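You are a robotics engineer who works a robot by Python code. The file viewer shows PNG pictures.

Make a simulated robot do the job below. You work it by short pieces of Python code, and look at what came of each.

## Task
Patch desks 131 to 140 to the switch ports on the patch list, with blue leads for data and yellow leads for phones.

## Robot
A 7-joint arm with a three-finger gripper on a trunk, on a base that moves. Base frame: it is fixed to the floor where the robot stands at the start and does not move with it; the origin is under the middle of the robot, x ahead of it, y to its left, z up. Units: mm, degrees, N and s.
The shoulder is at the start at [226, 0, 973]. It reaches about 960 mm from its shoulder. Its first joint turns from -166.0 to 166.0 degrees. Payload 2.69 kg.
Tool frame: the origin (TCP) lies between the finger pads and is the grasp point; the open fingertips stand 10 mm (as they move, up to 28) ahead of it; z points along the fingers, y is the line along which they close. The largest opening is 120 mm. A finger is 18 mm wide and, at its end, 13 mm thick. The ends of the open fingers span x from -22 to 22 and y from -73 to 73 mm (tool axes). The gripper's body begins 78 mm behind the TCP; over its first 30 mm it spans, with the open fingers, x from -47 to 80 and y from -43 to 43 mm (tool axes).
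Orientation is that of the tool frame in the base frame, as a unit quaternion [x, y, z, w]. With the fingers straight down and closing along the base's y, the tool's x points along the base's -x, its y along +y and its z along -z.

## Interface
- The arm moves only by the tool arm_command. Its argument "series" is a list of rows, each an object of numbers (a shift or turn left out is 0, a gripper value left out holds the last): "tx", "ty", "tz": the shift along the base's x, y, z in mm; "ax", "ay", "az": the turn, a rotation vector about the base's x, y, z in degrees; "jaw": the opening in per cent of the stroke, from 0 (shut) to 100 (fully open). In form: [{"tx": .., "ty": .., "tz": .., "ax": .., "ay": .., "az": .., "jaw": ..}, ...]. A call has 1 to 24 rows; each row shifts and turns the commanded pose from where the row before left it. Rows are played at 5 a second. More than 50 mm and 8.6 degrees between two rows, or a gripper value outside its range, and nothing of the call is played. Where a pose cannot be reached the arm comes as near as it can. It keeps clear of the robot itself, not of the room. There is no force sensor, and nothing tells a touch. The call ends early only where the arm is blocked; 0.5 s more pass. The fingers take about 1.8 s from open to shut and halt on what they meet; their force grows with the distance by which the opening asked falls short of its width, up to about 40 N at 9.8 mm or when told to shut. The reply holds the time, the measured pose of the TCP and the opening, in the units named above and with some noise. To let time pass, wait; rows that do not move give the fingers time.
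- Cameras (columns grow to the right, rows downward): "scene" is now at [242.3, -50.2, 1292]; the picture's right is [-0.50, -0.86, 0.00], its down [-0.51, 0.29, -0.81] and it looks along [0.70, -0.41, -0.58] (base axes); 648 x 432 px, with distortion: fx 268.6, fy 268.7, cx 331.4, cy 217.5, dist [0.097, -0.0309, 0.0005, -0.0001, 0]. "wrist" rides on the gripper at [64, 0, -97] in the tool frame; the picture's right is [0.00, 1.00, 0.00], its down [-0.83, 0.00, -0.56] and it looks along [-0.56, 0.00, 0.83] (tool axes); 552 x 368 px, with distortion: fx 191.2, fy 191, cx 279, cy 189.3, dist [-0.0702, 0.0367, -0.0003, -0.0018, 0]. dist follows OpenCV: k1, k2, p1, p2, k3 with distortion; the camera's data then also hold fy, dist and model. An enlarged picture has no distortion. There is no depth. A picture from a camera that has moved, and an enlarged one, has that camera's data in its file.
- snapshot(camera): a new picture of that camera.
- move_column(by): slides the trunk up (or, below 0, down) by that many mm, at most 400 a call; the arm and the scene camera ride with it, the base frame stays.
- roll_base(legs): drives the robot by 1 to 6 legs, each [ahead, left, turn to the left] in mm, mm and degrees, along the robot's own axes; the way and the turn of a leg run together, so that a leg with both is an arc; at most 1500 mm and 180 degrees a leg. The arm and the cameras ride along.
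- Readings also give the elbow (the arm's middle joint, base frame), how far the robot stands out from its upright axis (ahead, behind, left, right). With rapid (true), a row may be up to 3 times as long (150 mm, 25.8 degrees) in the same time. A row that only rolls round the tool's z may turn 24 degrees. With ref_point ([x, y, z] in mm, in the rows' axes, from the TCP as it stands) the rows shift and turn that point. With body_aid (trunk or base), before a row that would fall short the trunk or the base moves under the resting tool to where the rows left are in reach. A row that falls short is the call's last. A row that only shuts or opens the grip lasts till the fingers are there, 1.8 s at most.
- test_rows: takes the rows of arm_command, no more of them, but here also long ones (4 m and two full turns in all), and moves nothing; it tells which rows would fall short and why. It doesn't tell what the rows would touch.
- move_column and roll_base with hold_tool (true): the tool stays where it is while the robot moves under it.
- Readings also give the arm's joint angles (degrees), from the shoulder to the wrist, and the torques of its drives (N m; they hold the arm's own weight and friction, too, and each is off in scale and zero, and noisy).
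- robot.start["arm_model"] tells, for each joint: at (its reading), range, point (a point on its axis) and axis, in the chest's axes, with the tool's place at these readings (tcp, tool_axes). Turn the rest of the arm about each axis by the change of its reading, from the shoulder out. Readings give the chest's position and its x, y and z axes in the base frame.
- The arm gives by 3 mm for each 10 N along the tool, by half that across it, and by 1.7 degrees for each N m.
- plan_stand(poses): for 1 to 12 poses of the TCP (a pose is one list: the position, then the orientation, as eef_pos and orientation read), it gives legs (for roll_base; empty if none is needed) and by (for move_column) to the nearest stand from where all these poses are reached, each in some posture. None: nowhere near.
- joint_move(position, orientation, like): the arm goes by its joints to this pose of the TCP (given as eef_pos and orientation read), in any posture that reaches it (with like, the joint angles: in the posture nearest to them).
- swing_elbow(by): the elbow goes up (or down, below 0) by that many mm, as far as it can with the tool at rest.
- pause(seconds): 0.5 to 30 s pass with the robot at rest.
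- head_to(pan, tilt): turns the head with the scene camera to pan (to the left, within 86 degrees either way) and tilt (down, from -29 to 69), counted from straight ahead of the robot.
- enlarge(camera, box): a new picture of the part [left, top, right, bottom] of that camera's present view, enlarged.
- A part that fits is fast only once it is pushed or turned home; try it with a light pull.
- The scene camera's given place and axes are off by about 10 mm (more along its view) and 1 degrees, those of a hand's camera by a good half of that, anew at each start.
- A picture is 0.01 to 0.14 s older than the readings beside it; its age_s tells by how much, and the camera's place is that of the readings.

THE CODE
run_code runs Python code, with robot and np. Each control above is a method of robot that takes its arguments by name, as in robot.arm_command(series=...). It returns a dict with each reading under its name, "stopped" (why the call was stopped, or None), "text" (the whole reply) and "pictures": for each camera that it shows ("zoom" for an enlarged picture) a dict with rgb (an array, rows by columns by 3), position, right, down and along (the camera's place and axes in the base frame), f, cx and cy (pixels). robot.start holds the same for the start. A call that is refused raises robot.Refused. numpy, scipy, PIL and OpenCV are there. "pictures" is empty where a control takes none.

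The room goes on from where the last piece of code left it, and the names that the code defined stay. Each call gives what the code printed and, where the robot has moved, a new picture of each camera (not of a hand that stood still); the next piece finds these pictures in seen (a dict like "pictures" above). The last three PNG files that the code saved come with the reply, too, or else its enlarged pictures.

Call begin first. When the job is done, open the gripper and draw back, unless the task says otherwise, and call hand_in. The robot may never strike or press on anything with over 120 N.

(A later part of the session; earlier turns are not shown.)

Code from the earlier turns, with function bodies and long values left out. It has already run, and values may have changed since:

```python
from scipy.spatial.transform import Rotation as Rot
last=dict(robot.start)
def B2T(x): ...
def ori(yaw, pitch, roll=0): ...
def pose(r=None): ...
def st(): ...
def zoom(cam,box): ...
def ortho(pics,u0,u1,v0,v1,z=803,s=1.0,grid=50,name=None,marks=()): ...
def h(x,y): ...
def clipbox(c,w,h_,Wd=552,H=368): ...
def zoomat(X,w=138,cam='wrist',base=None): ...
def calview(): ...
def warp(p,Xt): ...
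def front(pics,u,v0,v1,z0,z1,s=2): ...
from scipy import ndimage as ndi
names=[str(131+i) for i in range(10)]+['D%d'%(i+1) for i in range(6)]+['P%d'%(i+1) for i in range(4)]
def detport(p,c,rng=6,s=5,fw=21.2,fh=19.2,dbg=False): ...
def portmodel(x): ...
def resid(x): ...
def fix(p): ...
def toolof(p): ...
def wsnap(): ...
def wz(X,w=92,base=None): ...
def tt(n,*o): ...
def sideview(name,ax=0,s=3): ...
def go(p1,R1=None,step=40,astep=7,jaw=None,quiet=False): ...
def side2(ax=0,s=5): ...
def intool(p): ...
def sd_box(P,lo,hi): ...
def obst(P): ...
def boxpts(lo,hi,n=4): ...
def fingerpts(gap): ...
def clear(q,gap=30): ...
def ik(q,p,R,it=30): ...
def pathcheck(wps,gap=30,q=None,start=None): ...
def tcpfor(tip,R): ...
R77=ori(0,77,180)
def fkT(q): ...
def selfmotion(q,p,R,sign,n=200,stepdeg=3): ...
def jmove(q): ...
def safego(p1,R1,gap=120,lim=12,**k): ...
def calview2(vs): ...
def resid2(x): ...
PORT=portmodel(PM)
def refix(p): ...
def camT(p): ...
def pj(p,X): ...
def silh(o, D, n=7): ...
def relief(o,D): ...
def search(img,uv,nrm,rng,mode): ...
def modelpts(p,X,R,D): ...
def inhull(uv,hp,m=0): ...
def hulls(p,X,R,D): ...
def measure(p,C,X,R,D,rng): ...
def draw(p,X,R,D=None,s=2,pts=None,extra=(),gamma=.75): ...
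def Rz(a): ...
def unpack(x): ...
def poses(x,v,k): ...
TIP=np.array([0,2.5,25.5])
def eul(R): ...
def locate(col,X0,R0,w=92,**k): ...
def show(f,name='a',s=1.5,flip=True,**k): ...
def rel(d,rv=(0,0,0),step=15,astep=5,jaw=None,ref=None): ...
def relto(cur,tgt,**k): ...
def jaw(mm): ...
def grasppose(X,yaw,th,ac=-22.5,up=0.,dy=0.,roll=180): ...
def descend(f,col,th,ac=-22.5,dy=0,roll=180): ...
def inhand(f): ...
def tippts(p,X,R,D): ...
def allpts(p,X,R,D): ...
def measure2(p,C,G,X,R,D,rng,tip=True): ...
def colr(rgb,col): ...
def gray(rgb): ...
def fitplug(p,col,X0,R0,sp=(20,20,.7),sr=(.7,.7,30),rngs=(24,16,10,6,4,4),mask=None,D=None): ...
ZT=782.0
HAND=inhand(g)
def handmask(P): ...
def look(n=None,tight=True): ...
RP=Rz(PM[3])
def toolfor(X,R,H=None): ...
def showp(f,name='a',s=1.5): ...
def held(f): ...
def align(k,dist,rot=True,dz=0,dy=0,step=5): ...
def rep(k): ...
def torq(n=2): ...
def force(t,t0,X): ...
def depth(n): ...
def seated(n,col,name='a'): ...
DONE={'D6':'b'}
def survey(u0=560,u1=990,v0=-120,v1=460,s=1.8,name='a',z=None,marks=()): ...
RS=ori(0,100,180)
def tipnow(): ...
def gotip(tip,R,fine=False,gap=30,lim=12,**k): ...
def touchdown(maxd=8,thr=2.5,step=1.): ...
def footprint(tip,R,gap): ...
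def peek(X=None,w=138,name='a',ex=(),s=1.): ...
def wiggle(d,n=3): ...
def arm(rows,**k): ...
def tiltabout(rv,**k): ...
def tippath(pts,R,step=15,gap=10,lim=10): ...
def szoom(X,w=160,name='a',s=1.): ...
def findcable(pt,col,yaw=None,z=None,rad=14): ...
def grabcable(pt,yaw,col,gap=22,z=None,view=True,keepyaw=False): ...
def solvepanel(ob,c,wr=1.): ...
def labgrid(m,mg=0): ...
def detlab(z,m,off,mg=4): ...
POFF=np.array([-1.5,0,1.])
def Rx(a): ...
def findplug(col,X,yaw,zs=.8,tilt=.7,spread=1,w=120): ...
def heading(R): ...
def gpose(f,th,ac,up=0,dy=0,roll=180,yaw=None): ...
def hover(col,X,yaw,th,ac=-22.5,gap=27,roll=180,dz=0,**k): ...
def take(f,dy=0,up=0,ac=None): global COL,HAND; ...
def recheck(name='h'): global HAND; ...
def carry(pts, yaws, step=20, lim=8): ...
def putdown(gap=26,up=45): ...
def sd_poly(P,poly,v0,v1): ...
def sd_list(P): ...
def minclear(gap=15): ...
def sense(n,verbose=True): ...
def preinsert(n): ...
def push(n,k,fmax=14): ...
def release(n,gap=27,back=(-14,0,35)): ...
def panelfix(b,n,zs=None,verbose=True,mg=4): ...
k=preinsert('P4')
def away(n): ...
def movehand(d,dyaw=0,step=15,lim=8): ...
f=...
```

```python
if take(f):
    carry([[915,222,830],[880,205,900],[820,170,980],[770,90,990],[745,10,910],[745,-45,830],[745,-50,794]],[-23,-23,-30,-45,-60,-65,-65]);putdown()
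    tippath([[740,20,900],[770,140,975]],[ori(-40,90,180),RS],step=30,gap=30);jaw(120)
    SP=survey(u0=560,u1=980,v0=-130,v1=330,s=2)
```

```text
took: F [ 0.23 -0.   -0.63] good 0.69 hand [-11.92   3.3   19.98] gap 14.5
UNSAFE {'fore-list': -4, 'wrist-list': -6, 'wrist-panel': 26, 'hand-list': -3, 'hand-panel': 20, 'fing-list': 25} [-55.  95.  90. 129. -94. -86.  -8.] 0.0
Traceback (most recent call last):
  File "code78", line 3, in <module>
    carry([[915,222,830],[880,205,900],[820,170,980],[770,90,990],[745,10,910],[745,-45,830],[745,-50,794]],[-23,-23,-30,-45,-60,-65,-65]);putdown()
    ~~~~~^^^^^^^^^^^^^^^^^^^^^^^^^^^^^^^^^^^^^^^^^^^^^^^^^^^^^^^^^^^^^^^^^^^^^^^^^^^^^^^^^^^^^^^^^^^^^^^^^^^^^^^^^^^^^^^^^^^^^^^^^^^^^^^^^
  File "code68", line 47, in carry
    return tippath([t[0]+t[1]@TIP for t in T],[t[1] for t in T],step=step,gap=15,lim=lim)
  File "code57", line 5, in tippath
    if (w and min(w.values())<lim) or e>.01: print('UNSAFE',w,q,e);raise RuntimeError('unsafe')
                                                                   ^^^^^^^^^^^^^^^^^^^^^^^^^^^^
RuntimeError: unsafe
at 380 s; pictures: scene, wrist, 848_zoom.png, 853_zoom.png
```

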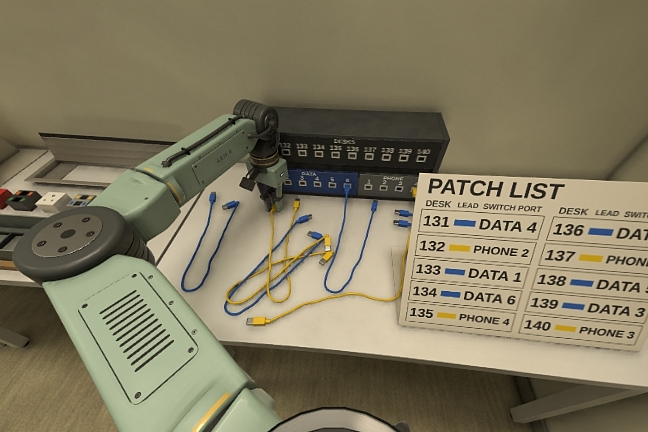

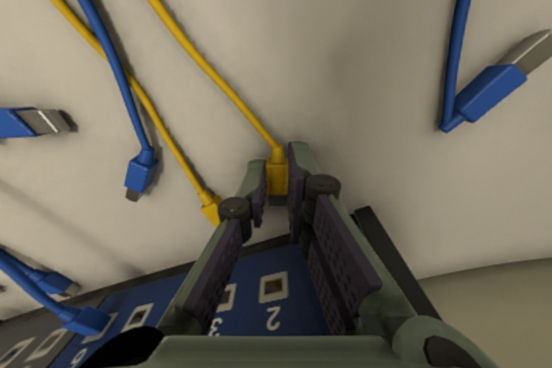

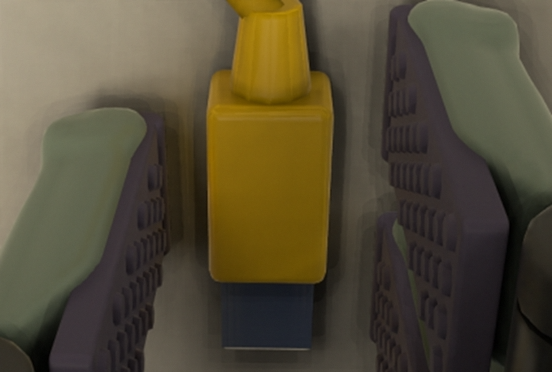

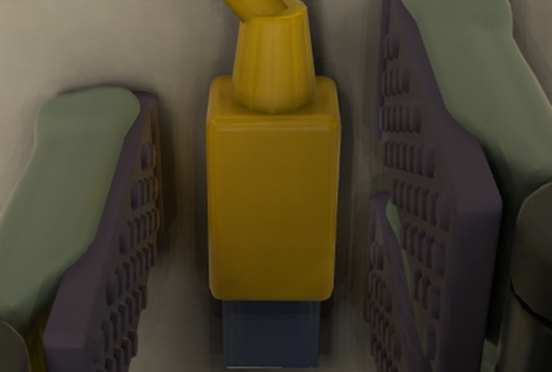

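```python
carry([[915,222,830],[880,205,900],[820,170,980],[770,90,990],[725,10,910],[715,-26,830],[715,-26,797]],[-23,-23,-30,-45,-65,-70,-70]);putdown()
tippath([[730,30,900],[770,140,975]],[ori(-40,90,180),RS],step=30,gap=30);jaw(120)
SP=survey(u0=560,u1=980,v0=-130,v1=330,s=2)
```

```text
touch after 6.0 F [-0.12 -0.3  -2.85] tip [707.81 -14.65 786.04]
at 400 s; pictures: scene, wrist, a.png
```

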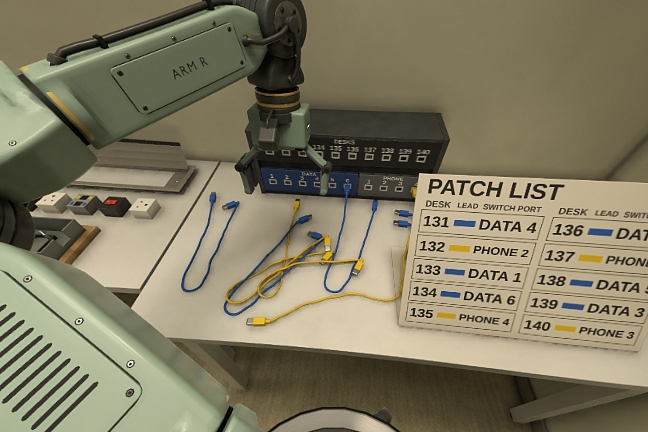

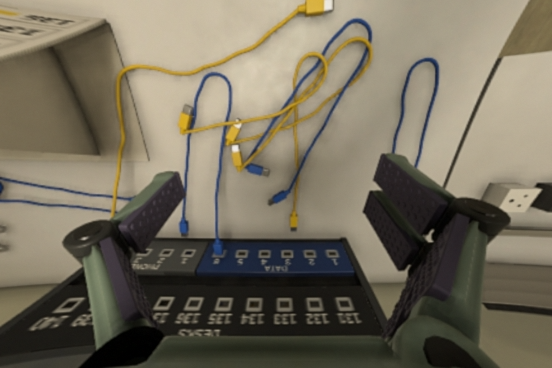

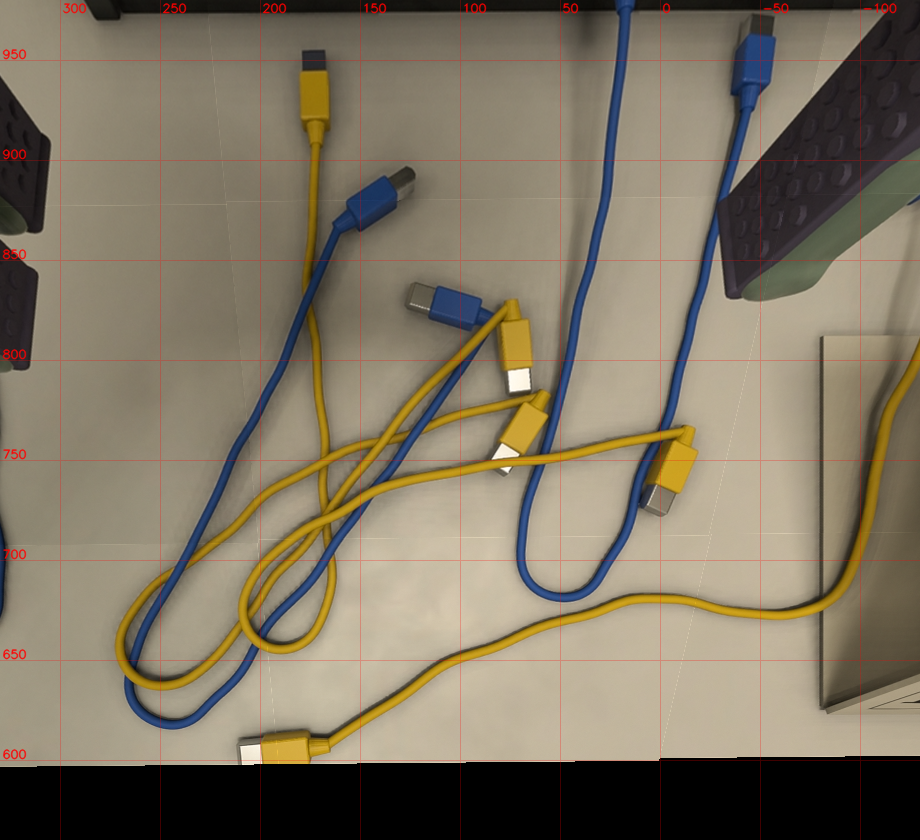

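```python
tippath([[720,150,920],[680,160,880]],[ori(-80,90,180),ori(-160,90,180)],step=40,gap=30)
if grabcable([672,168],-200,'y',gap=16):
    rel([0,0,22]);movehand([-12,-80,0]);rel([0,0,-17]);jaw(20);rel([0,0,60])
tippath([[700,130,920],[770,140,975]],[ori(-95,90,180),RS],step=40,gap=30);jaw(120)
SP=survey(u0=560,u1=980,v0=-130,v1=330,s=2)
```

```text
cable [671.2  164.27] -201.74517110980048
touch after 2.0 F [-0.21 -0.31 -3.72] tip [672.99 162.81 785.72]
gap 0.1
at 428 s; pictures: scene, wrist, g.png, a.png
```

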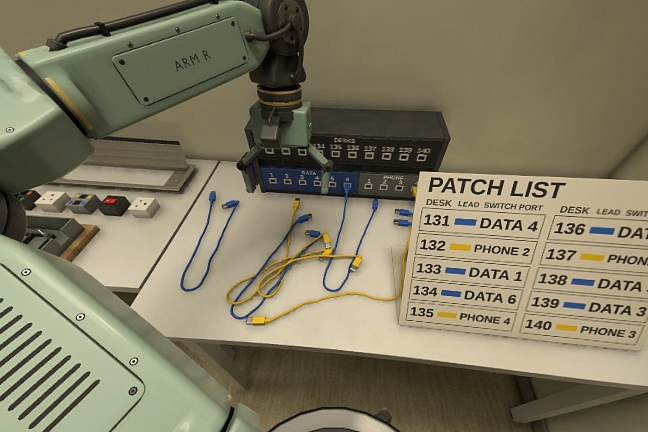

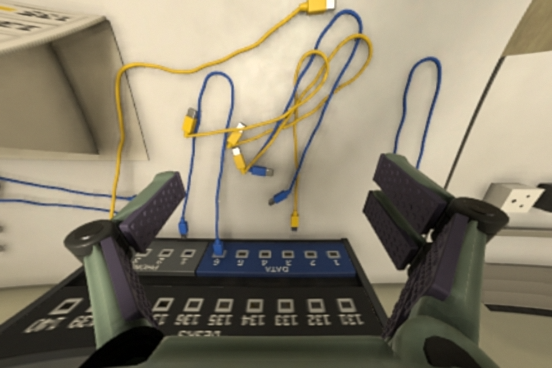

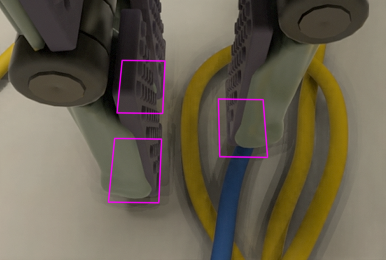

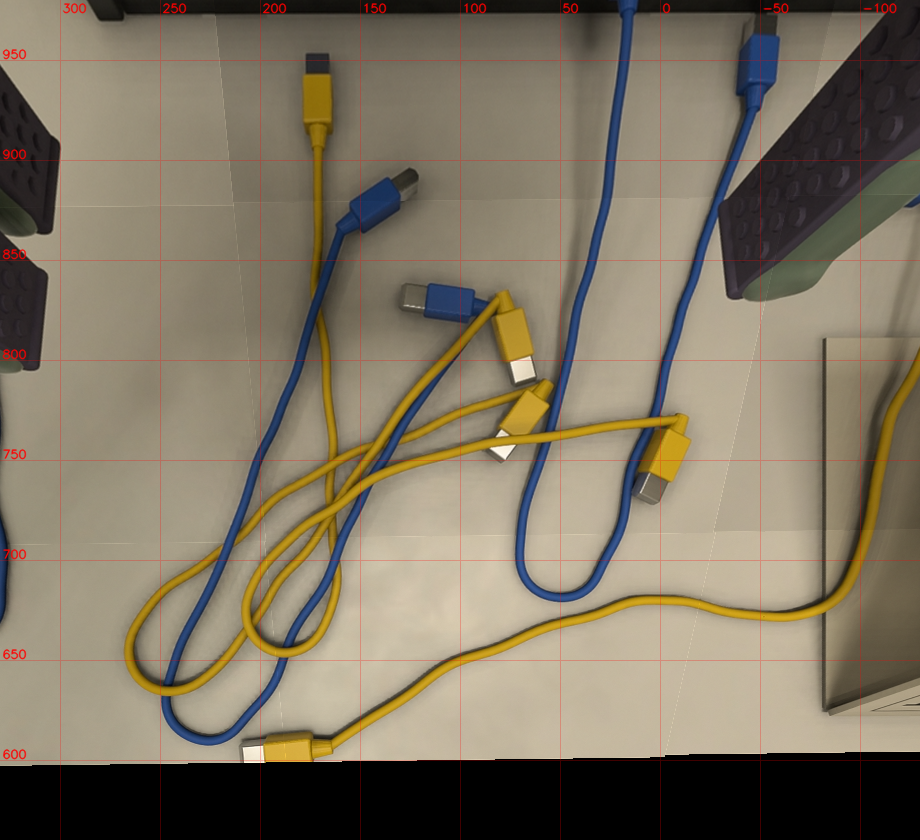

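```python
tippath([[690,180,900]],[ori(80,90,180)],step=40,gap=30)
R=ori(90,90,180);gotip([654,186,ZT+25],R,fine=True,jaw=14);robot.pause(seconds=.5)
c,a,tl=findcable(np.array([654,186.]),'y',90,ZT+7);print(c,a)
relto(tl,(np.array([c[0],c[1],ZT+10])-R@TIP,R));touchdown(maxd=7,thr=2,step=.7);rel([0,0,.7]);jaw(0);print(last['finger_gap'])
peek(None,120,'g')
if last['finger_gap']>2: rel([0,0,25]);peek(None,200,'h')
```

```text
[652.24 186.36] 84.57414095142278
touch after 7.000000000000001 F [-0.06 -0.12 -0.19] tip [650.67 185.61 787.81]
3.6
at 448 s; pictures: scene, wrist, g.png, h.png
```

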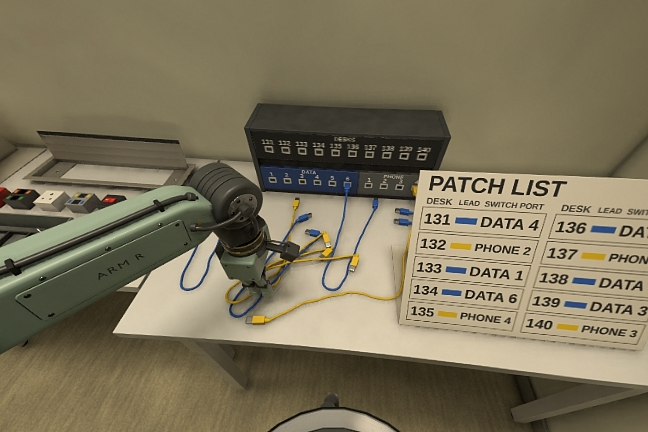

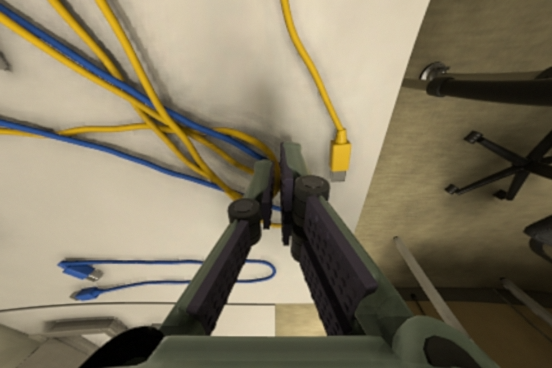

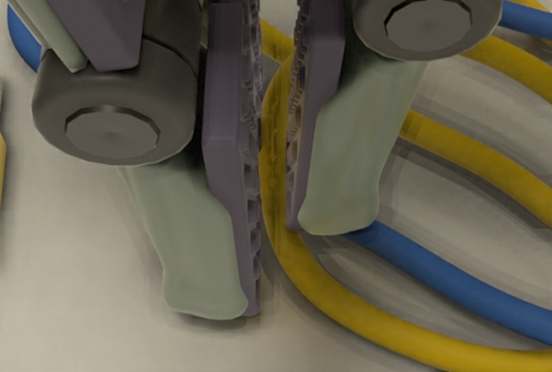

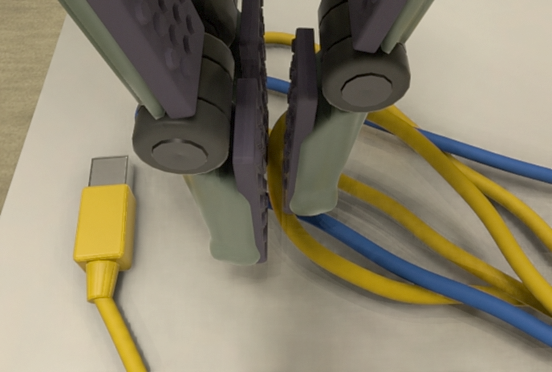

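```python
rel([-8,-35,-8],step=8);rel([-7,-50,-5],step=8);rel([0,0,-10]);jaw(20);rel([0,0,60])
tippath([[700,130,920],[770,140,975]],[ori(40,90,180),RS],step=40,gap=30);jaw(120)
SP=survey(u0=560,u1=980,v0=-130,v1=330,s=2)
```

```text
at 461 s; pictures: scene, wrist, a.png
```

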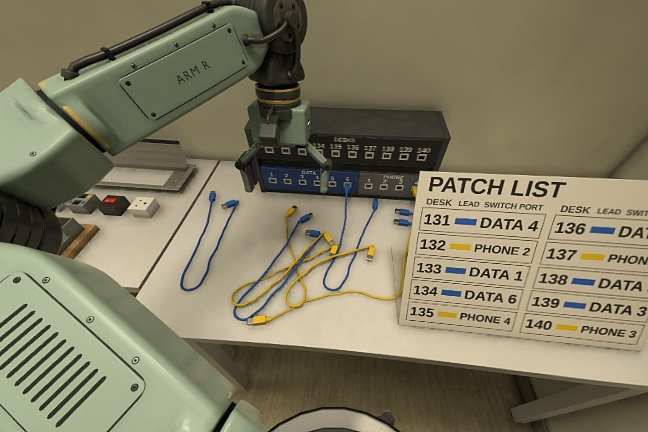

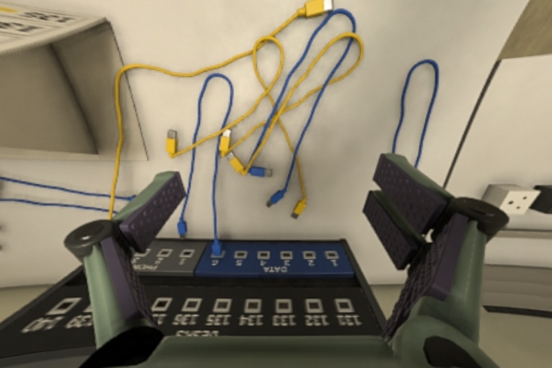

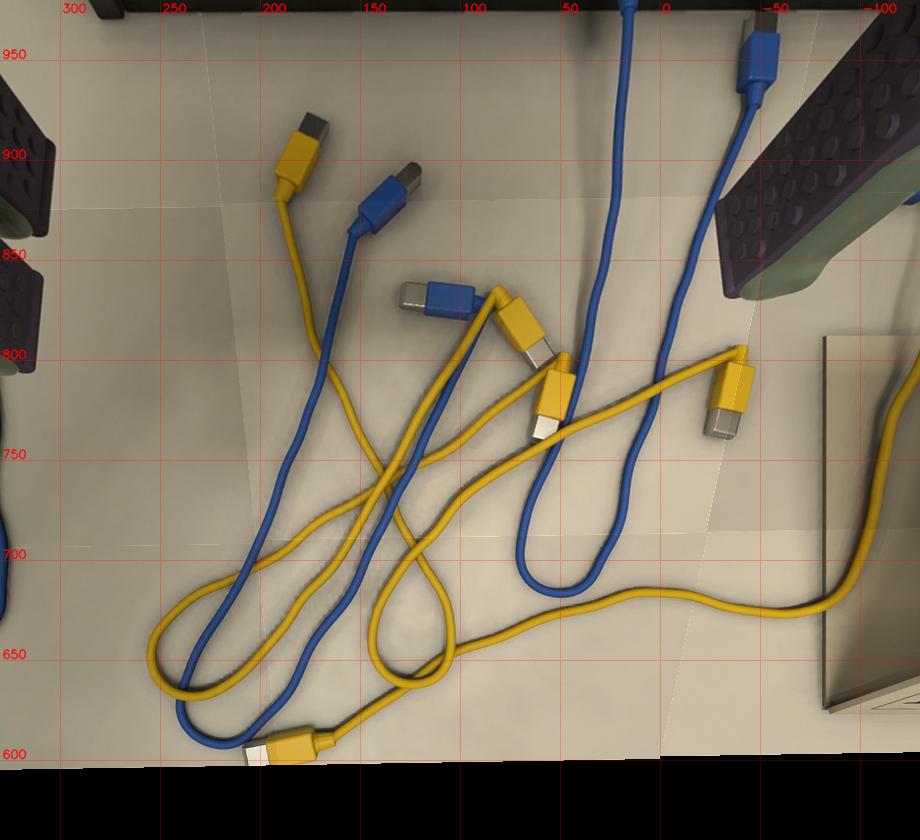

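```python
if grabcable([745,188],-15,'b'):
    rel([0,0,8]);rel([40,5,0],step=8);rel([20,30,15],step=8);rel([0,35,25],step=8);szoom([760,190,800],200,s=1.2)
```

```text
cable [744.97 188.82] -20.697066513238667
touch after 6.0 F [-0.08 -0.11 -4.65] tip [743.7  189.1  782.47]
gap 3.3
at 479 s; pictures: scene, wrist, g.png, a.png
```

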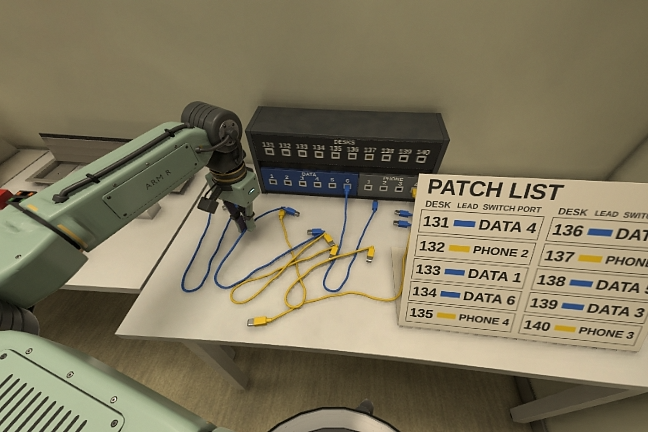

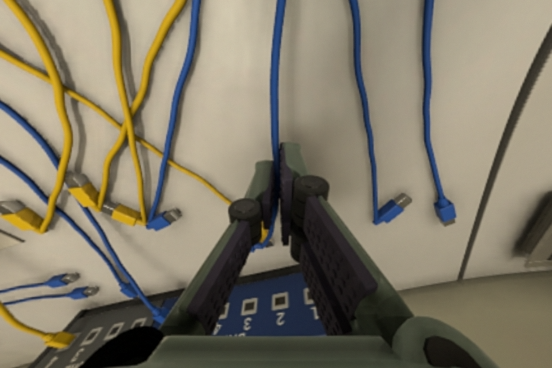

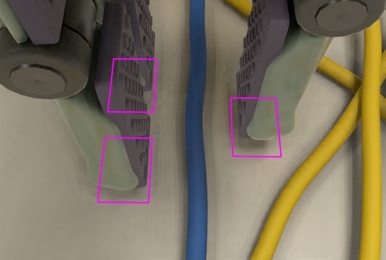

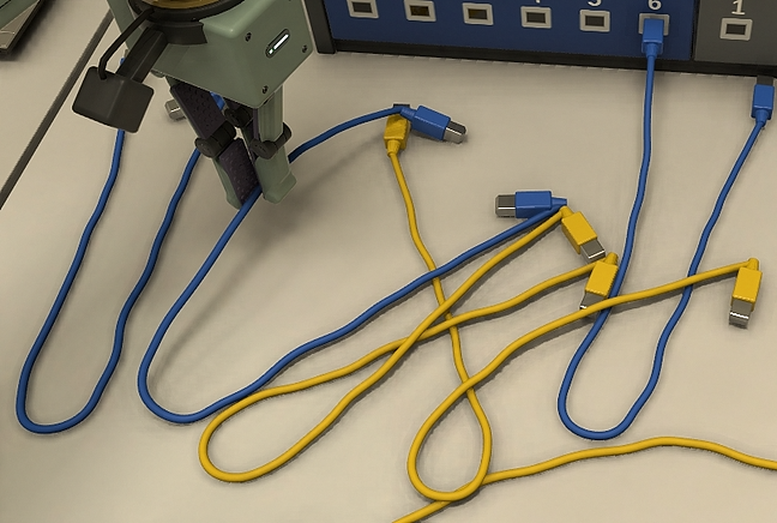

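```python
movehand([0,30,90],12);movehand([20,90,0],15);szoom([820,280,830],260,s=1.2);st()
```

```text
t 483.4 pos [827.9  378.16 945.5 ] z [ 0.    0.01 -1.  ] x [-0.99 -0.11 -0.  ] gap 3.3 q [-78.4, 102.9, 83.5, 79.1, -101.2, -98.6, -8.4] elb [ 472.94  355.77 1120.1 ]
at 484 s; pictures: scene, wrist, a.png
```

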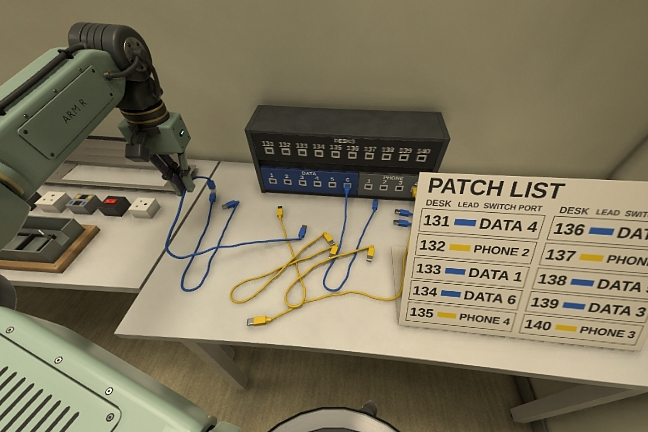

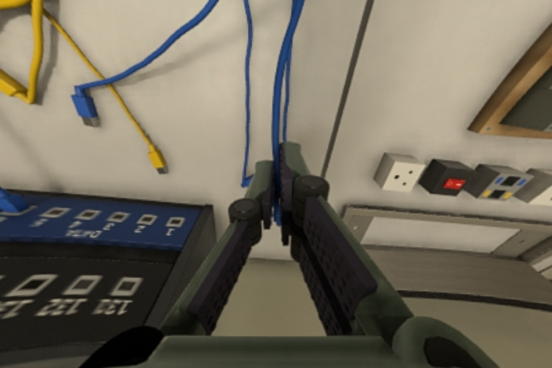

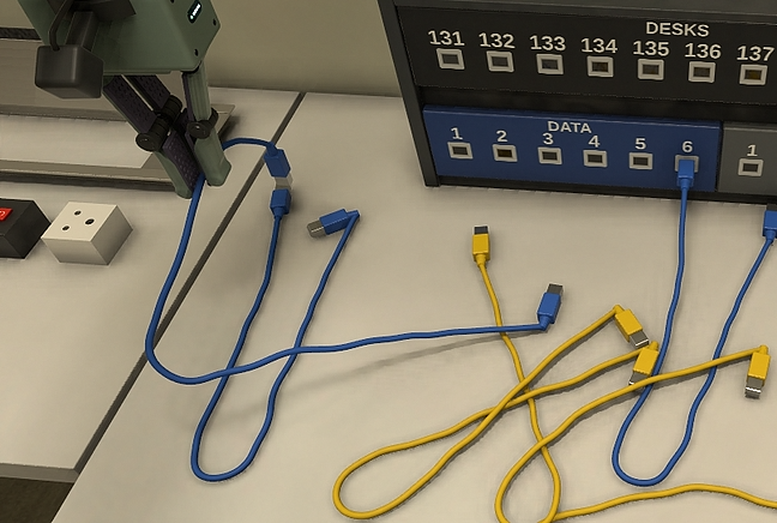

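```python
tippath([[790,415,880],[770,425,820],[765,425,788]],ori(-4,90,180),step=12);jaw(20);rel([0,0,60])
safego([760,260,1000],RS,jaw=100);SP=survey(u0=560,u1=1000,v0=0,v1=480,s=1.8)
```

```text
at 492 s; pictures: scene, wrist, a.png
```

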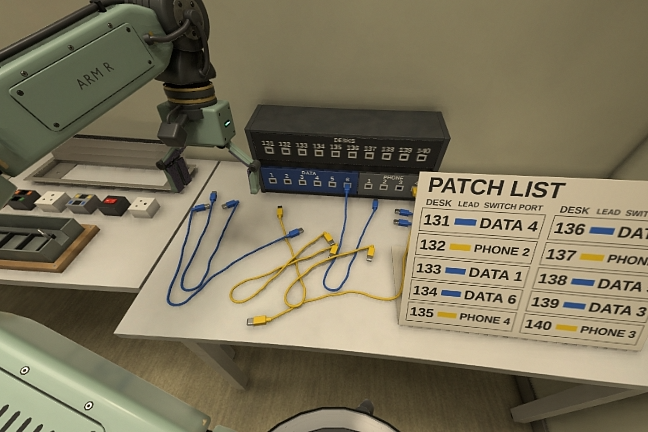

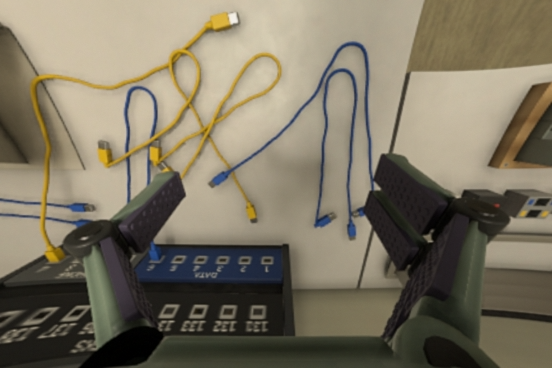

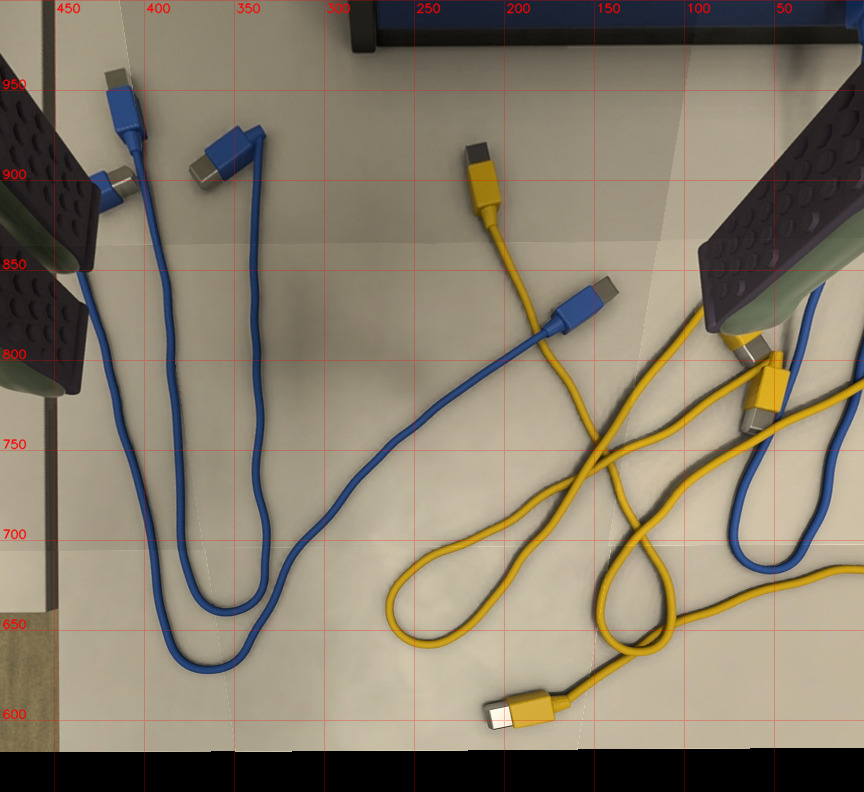

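```python
f=hover('b',[836,149],-53,90,ac=-11,gap=26)
if not f['side'] and f['good']>.5 and take(f):
    carry([[850,170,825],[925,280,830],[935,295,795]],[-50,-15,-8]);putdown()
    tippath([[760,280,880]],ori(-10,90,180),step=40)
    if grabcable([668,262],-15,'y'):
        rel([0,0,14]);movehand([-20,60,8],0,step=10);movehand([-45,95,0],0,step=10);szoom([720,250,800],260,s=1.2)
```

```text
found [835.71 148.61 787.68] ypr [-54.72  -0.06   0.02] good flat 0.84 side 0.31
took: F [-1.15 -0.01 -7.93] good 0.77 hand [-10.71   2.56  23.95] gap 14.9
UNSAFE {'fore-panel': 34, 'wrist-panel': 7, 'hand-panel': 5, 'fing-panel': 35} [-63.  92.  89.  73. -91. -91.  -2.] 0.0
Traceback (most recent call last):
  File "code86", line 4, in <module>
    carry([[850,170,825],[925,280,830],[935,295,795]],[-50,-15,-8]);putdown()
    ~~~~~^^^^^^^^^^^^^^^^^^^^^^^^^^^^^^^^^^^^^^^^^^^^^^^^^^^^^^^^^^
  File "code68", line 47, in carry
    return tippath([t[0]+t[1]@TIP for t in T],[t[1] for t in T],step=step,gap=15,lim=lim)
  File "code57", line 5, in tippath
    if (w and min(w.values())<lim) or e>.01: print('UNSAFE',w,q,e);raise RuntimeError('unsafe')
                                                                   ^^^^^^^^^^^^^^^^^^^^^^^^^^^^
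RuntimeError: unsafe
at 501 s; pictures: scene, wrist, h.png
```

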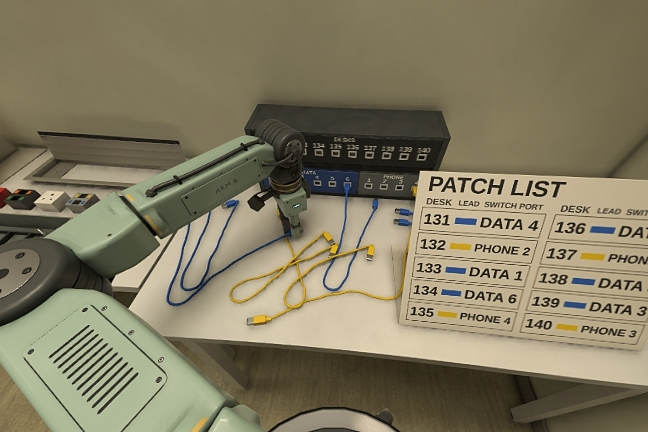

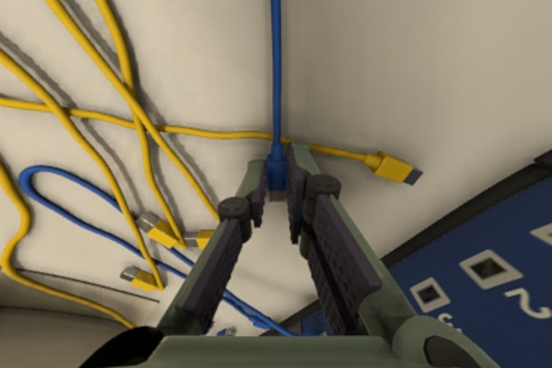

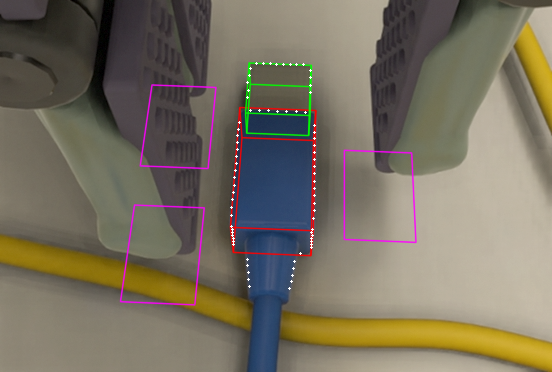

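```python
carry([[850,170,825],[910,275,830],[915,288,797]],[-50,-15,-8]);putdown()
tippath([[760,280,880]],ori(-10,90,180),step=40)
if grabcable([668,262],-15,'y'):
    rel([0,0,14]);movehand([-20,60,8],0,step=10);movehand([-45,95,0],0,step=10);szoom([720,250,800],260,s=1.2)
```

```text
touch after 7.5 F [-1.77 -0.06 -3.27] tip [900.37 287.54 785.48]
cable [667.15 261.22] -25.023726719750584
touch after 6.0 F [ 0.12 -0.09 -5.23] tip [667.44 261.98 782.94]
gap 3.9
at 531 s; pictures: scene, wrist, g.png, a.png
```

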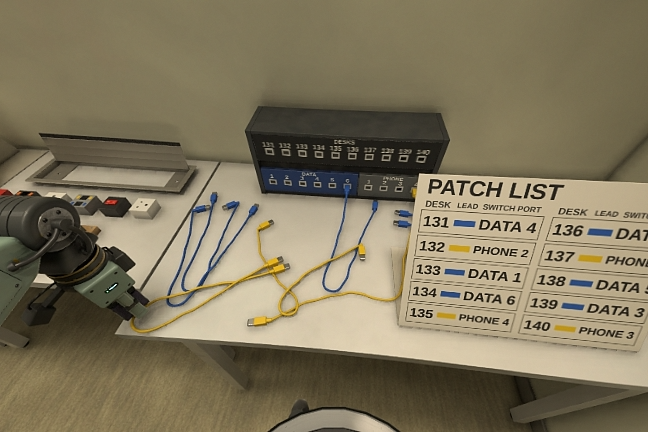

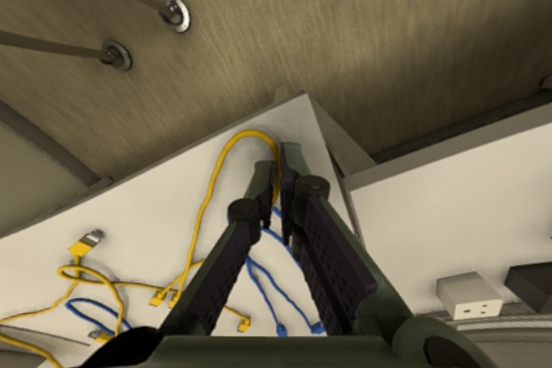

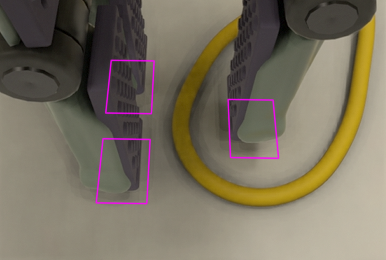

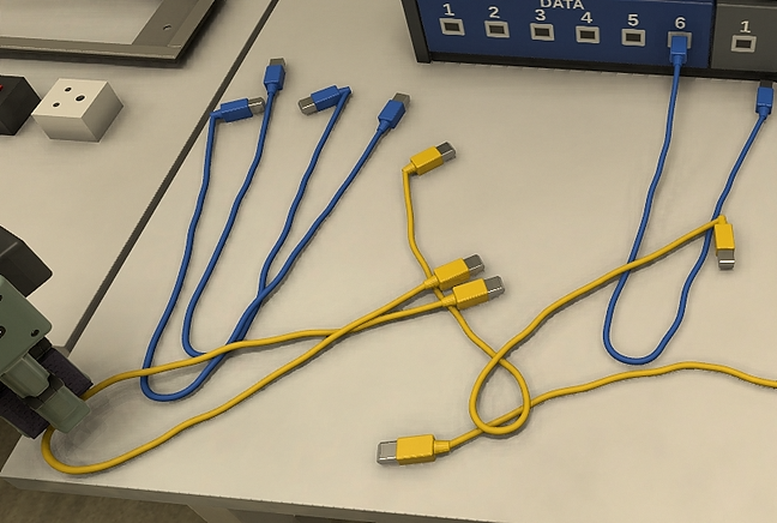

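```python
movehand([5,62,0],0,step=8);rel([0,0,-18]);jaw(20);rel([0,0,60])
tippath([[700,300,920],[770,170,975]],[ori(-10,90,180),RS],step=40,gap=30);jaw(120)
SP=survey(u0=560,u1=980,v0=-130,v1=400,s=1.8)
```

```text
at 541 s; pictures: scene, wrist, a.png
```

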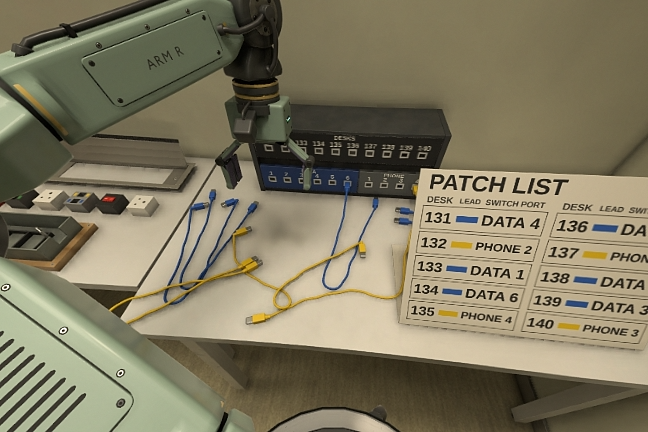

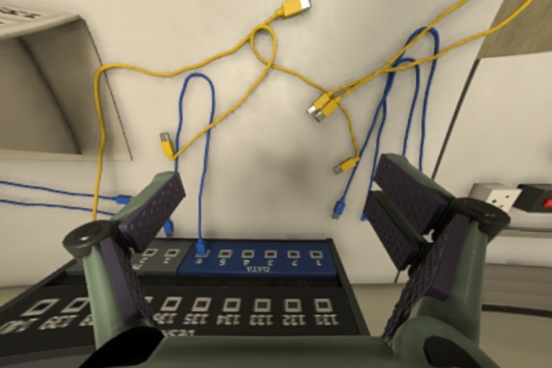

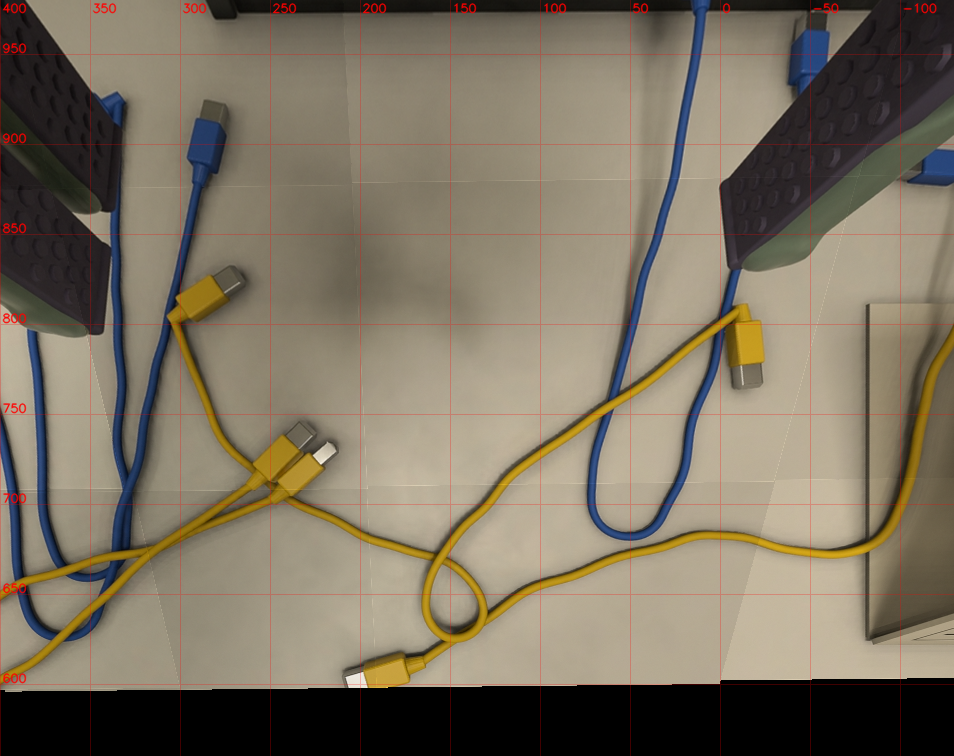

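```python
def lay(pt,yaw,h=115,run=110,gap=20):
    d=Rz(yaw)@[1,0,0];R=ori(yaw,90,180);e=np.array([pt[0],pt[1],ZT+4.])
    tippath([e+d*run+[0,0,h],e],R,step=12);jaw(gap);rel([0,0,60])
tippath([[740,100,900]],ori(-50,90,180),step=40,gap=60)
if grabcable([738,88],-55,'y'):
    rel([0,0,60]);movehand([30,25,65],25);lay([735,125],-8)
    tippath([[770,150,975]],RS,step=40,gap=30);jaw(120);SP=survey(u0=560,u1=980,v0=-130,v1=400,s=1.8)
```

```text
cable [737.4   87.66] -56.60475811078538
touch after 3.0 F [-0.21  0.13 -4.42] tip [737.99  87.25 785.  ]
gap 3.1
at 568 s; pictures: scene, wrist, g.png, a.png
```

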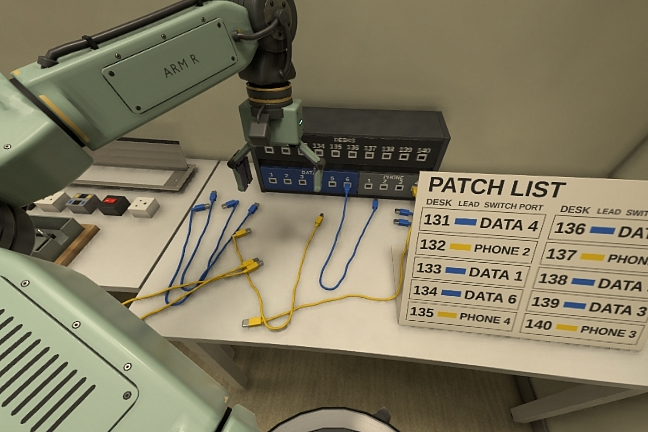

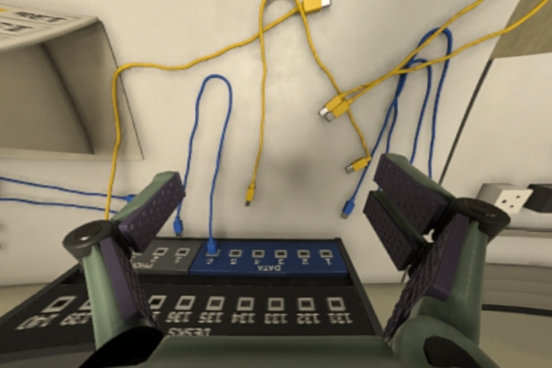

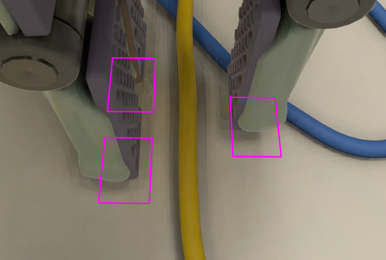

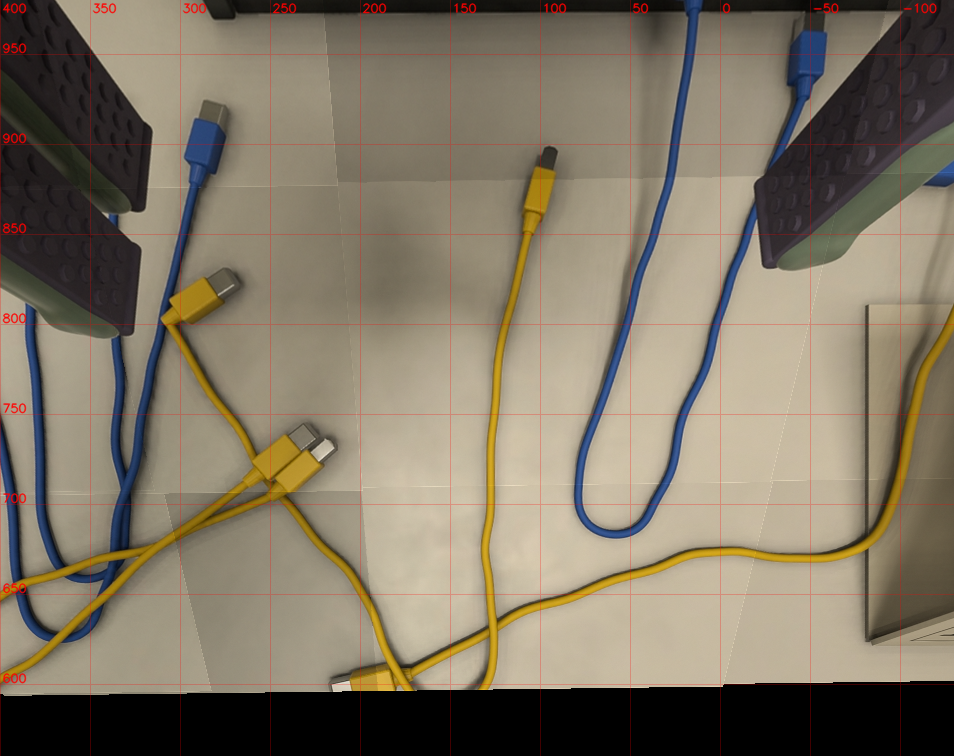

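```python
def reroll(f,sgn=-1,ang=62):
    # sgn -1: wrist goes to the plug's left
    if not take(f,ac=-11.5,up=4.5): return False
    rel([0,0,22]);robot.pause(seconds=.5);o,R=toolof(wsnap());X=o+R@HAND[0];ax=Rz(heading(R@HAND[1]))@[1,0,0];C=X-11.5*ax
    Q=Rot.from_rotvec(ax*sgn*ang,degrees=True).as_matrix();t=o+R@TIP;R2=Q@R;t2=C+Q@(t-C)
    w,q,e=pathcheck([(t2-R2@TIP,R2),(t2-[0,0,14]-R2@TIP,R2)],gap=14);w.pop('fing-table',0);print(w,q,e)
    if e>.01 or (w and min(w.values())<6): print('cannot roll');return False
    rel([0,0,0],ax*sgn*ang,ref=C-o,astep=6);rel([0,0,-12]);touchdown(maxd=16,thr=2,step=1.5)
    rel([0,0,1]);arm([dict(tz=1.,jaw=14.),dict(tz=1.,jaw=16.),dict(tz=1.,jaw=18.),dict()]);rel(-R2[:,2]*25+[0,0,4],step=5);rel([0,0,40])
    rel([0,0,0],-ax*sgn*ang,ref=R2@TIP,astep=8);return True
f=hover('y',[886,97],-12,90,ac=-11.5,gap=26)
if f['side'] and reroll(f):
    f=hover('y',f['X'][:2]+Rz(-12)[:2,:2]@[0,4],-12,77,gap=27)
```

```text
found [884.06  97.3  789.42] ypr [-15.23   0.04  89.51] good flat 0.28 side 0.78
took: F [-0.22 -0.    0.28] good 0.70 hand [-11.41   2.47  23.19] gap 12.6
{'fore-panel': -1, 'wrist-panel': 6, 'hand-panel': 17, 'hand-table': 24} [ -60.   72.   81.   64. -132. -101.    6.] 0.0
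cannot roll
at 577 s; pictures: scene, wrist, h.png
```

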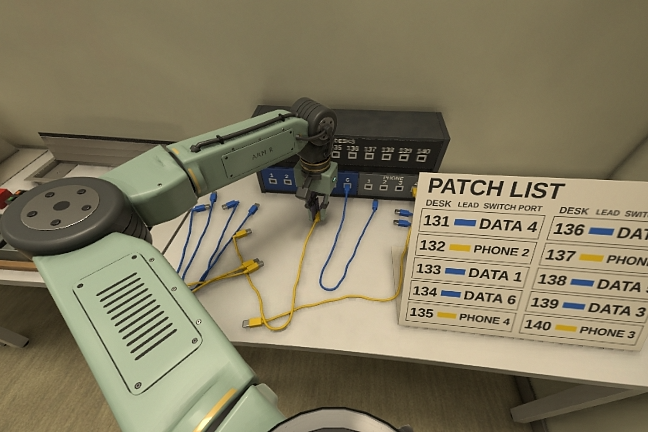

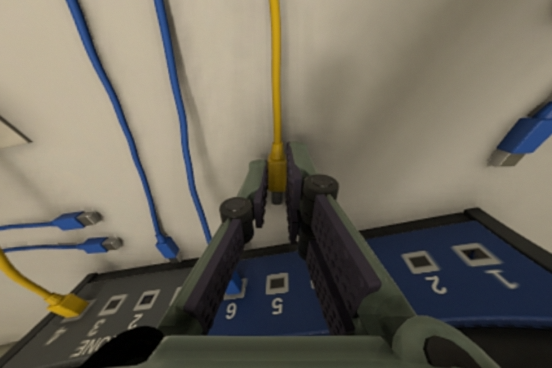

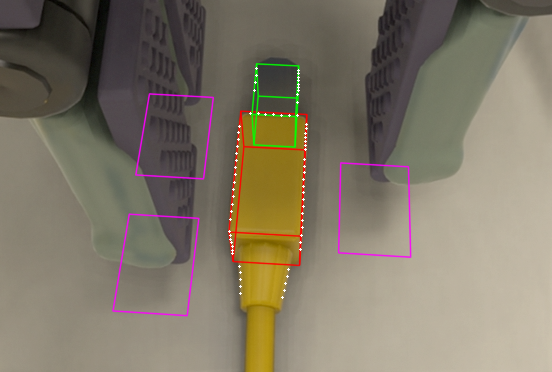

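```python
def rollheld(sgn=-1,ang=62):
    robot.pause(seconds=.5);o,R=toolof(wsnap());X=o+R@HAND[0];ax=Rz(heading(R@HAND[1]))@[1,0,0];C=X-11.5*ax
    Q=Rot.from_rotvec(ax*sgn*ang,degrees=True).as_matrix();t=o+R@TIP;R2=Q@R;t2=C+Q@(t-C)
    w,q,e=pathcheck([(t2-R2@TIP,R2),(t2-[0,0,14]-R2@TIP,R2)],gap=14);w.pop('fing-table',0);print(w,q,e)
    if e>.01 or (w and min(w.values())<6): print('cannot roll');return None
    rel([0,0,0],ax*sgn*ang,ref=C-o,astep=6);rel([0,0,-12]);touchdown(maxd=16,thr=2,step=1.5)
    rel([0,0,1]);arm([dict(tz=1.,jaw=14.),dict(tz=1.,jaw=16.),dict(tz=1.,jaw=18.),dict()]);rel(-R2[:,2]*25+[0,0,4],step=5);rel([0,0,40])
    rel([0,0,0],-ax*sgn*ang,ref=R2@TIP,astep=8);return X[:2],heading(R@HAND[1])
movehand([0,0,0.1],24);r_=rollheld()
if r_: f=hover('y',r_[0],r_[1],77,gap=30)
```

```text
{'hand-table': 25} [ -77.   65.   80.   87. -124.  -80.  -14.] 0.0
touch after 7.5 F [-0.41  0.55 -4.75] tip [873.34  97.26 792.14]
found [884.72  86.28 789.09] ypr [-4.99 -0.02 89.96] good flat 0.17 side 0.20
at 596 s; pictures: scene, wrist, h.png
```

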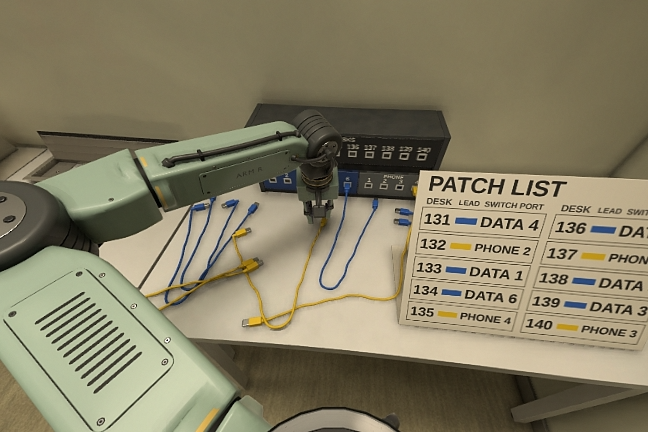

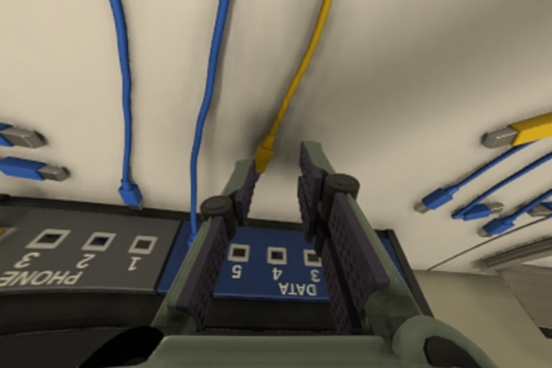

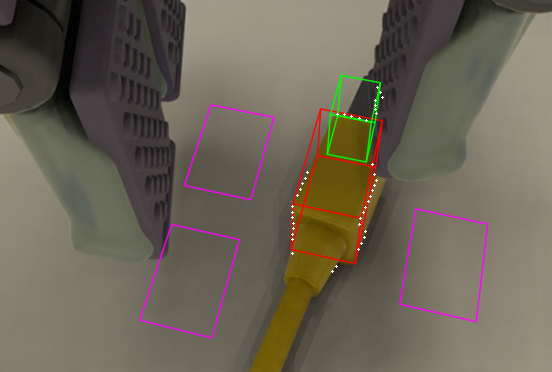

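```python
def widesearch(col,X,yaw,rad=22):
    b=wsnap();X=np.array([X[0],X[1],ZT+6.]);z=wz(X+Rz(yaw)@[-12,0,0],150,base=b);s=2;H=60
    im=ortho([z],X[0]-H,X[0]+H,X[1]-H,X[1]+H,z=ZT+8,s=s,grid=0);m=colr(im,col)>.5;dt=ndi.distance_transform_edt(m)/s
    lab,n=ndi.label(dt>4.6);best=None;c0=(X+Rz(yaw)@[-12,0,0])[:2]
    for i in range(1,n+1):
        ii,jj=np.nonzero(lab==i);Q=np.c_[X[0]+H-(ii+.5)/s,X[1]+H-(jj+.5)/s]
        if len(Q)<40: continue
        c=Q.mean(0);d=np.linalg.svd(Q-c,full_matrices=False)[2][0];a=np.degrees(np.arctan2(d[1],d[0]));a=yaw+(a-yaw+90)%180-90
        if best is None or np.linalg.norm(c-c0)<best[0]: best=(np.linalg.norm(c-c0),c,a)
    if best is None: return X[:2],yaw
    return best[1]+12.5*np.array([np.cos(np.radians(best[2])),np.sin(np.radians(best[2]))]),best[2]
def hover2(col,X,yaw,th,**k):
    f=hover(col,X,yaw,th,**k)
    if f['good']<.55:
        jaw(75);X2,y2=widesearch(col,X,yaw);print('retry at',X2,y2);f=hover(col,X2,y2,th,**k)
    return f
f=hover2('y',[884,82],-15,77,gap=27)
```

```text
found [884.7   84.76 789.2 ] ypr [-13.43   0.01  90.01] good flat 0.33 side 0.76
at 599 s; pictures: scene, wrist, h.png
```

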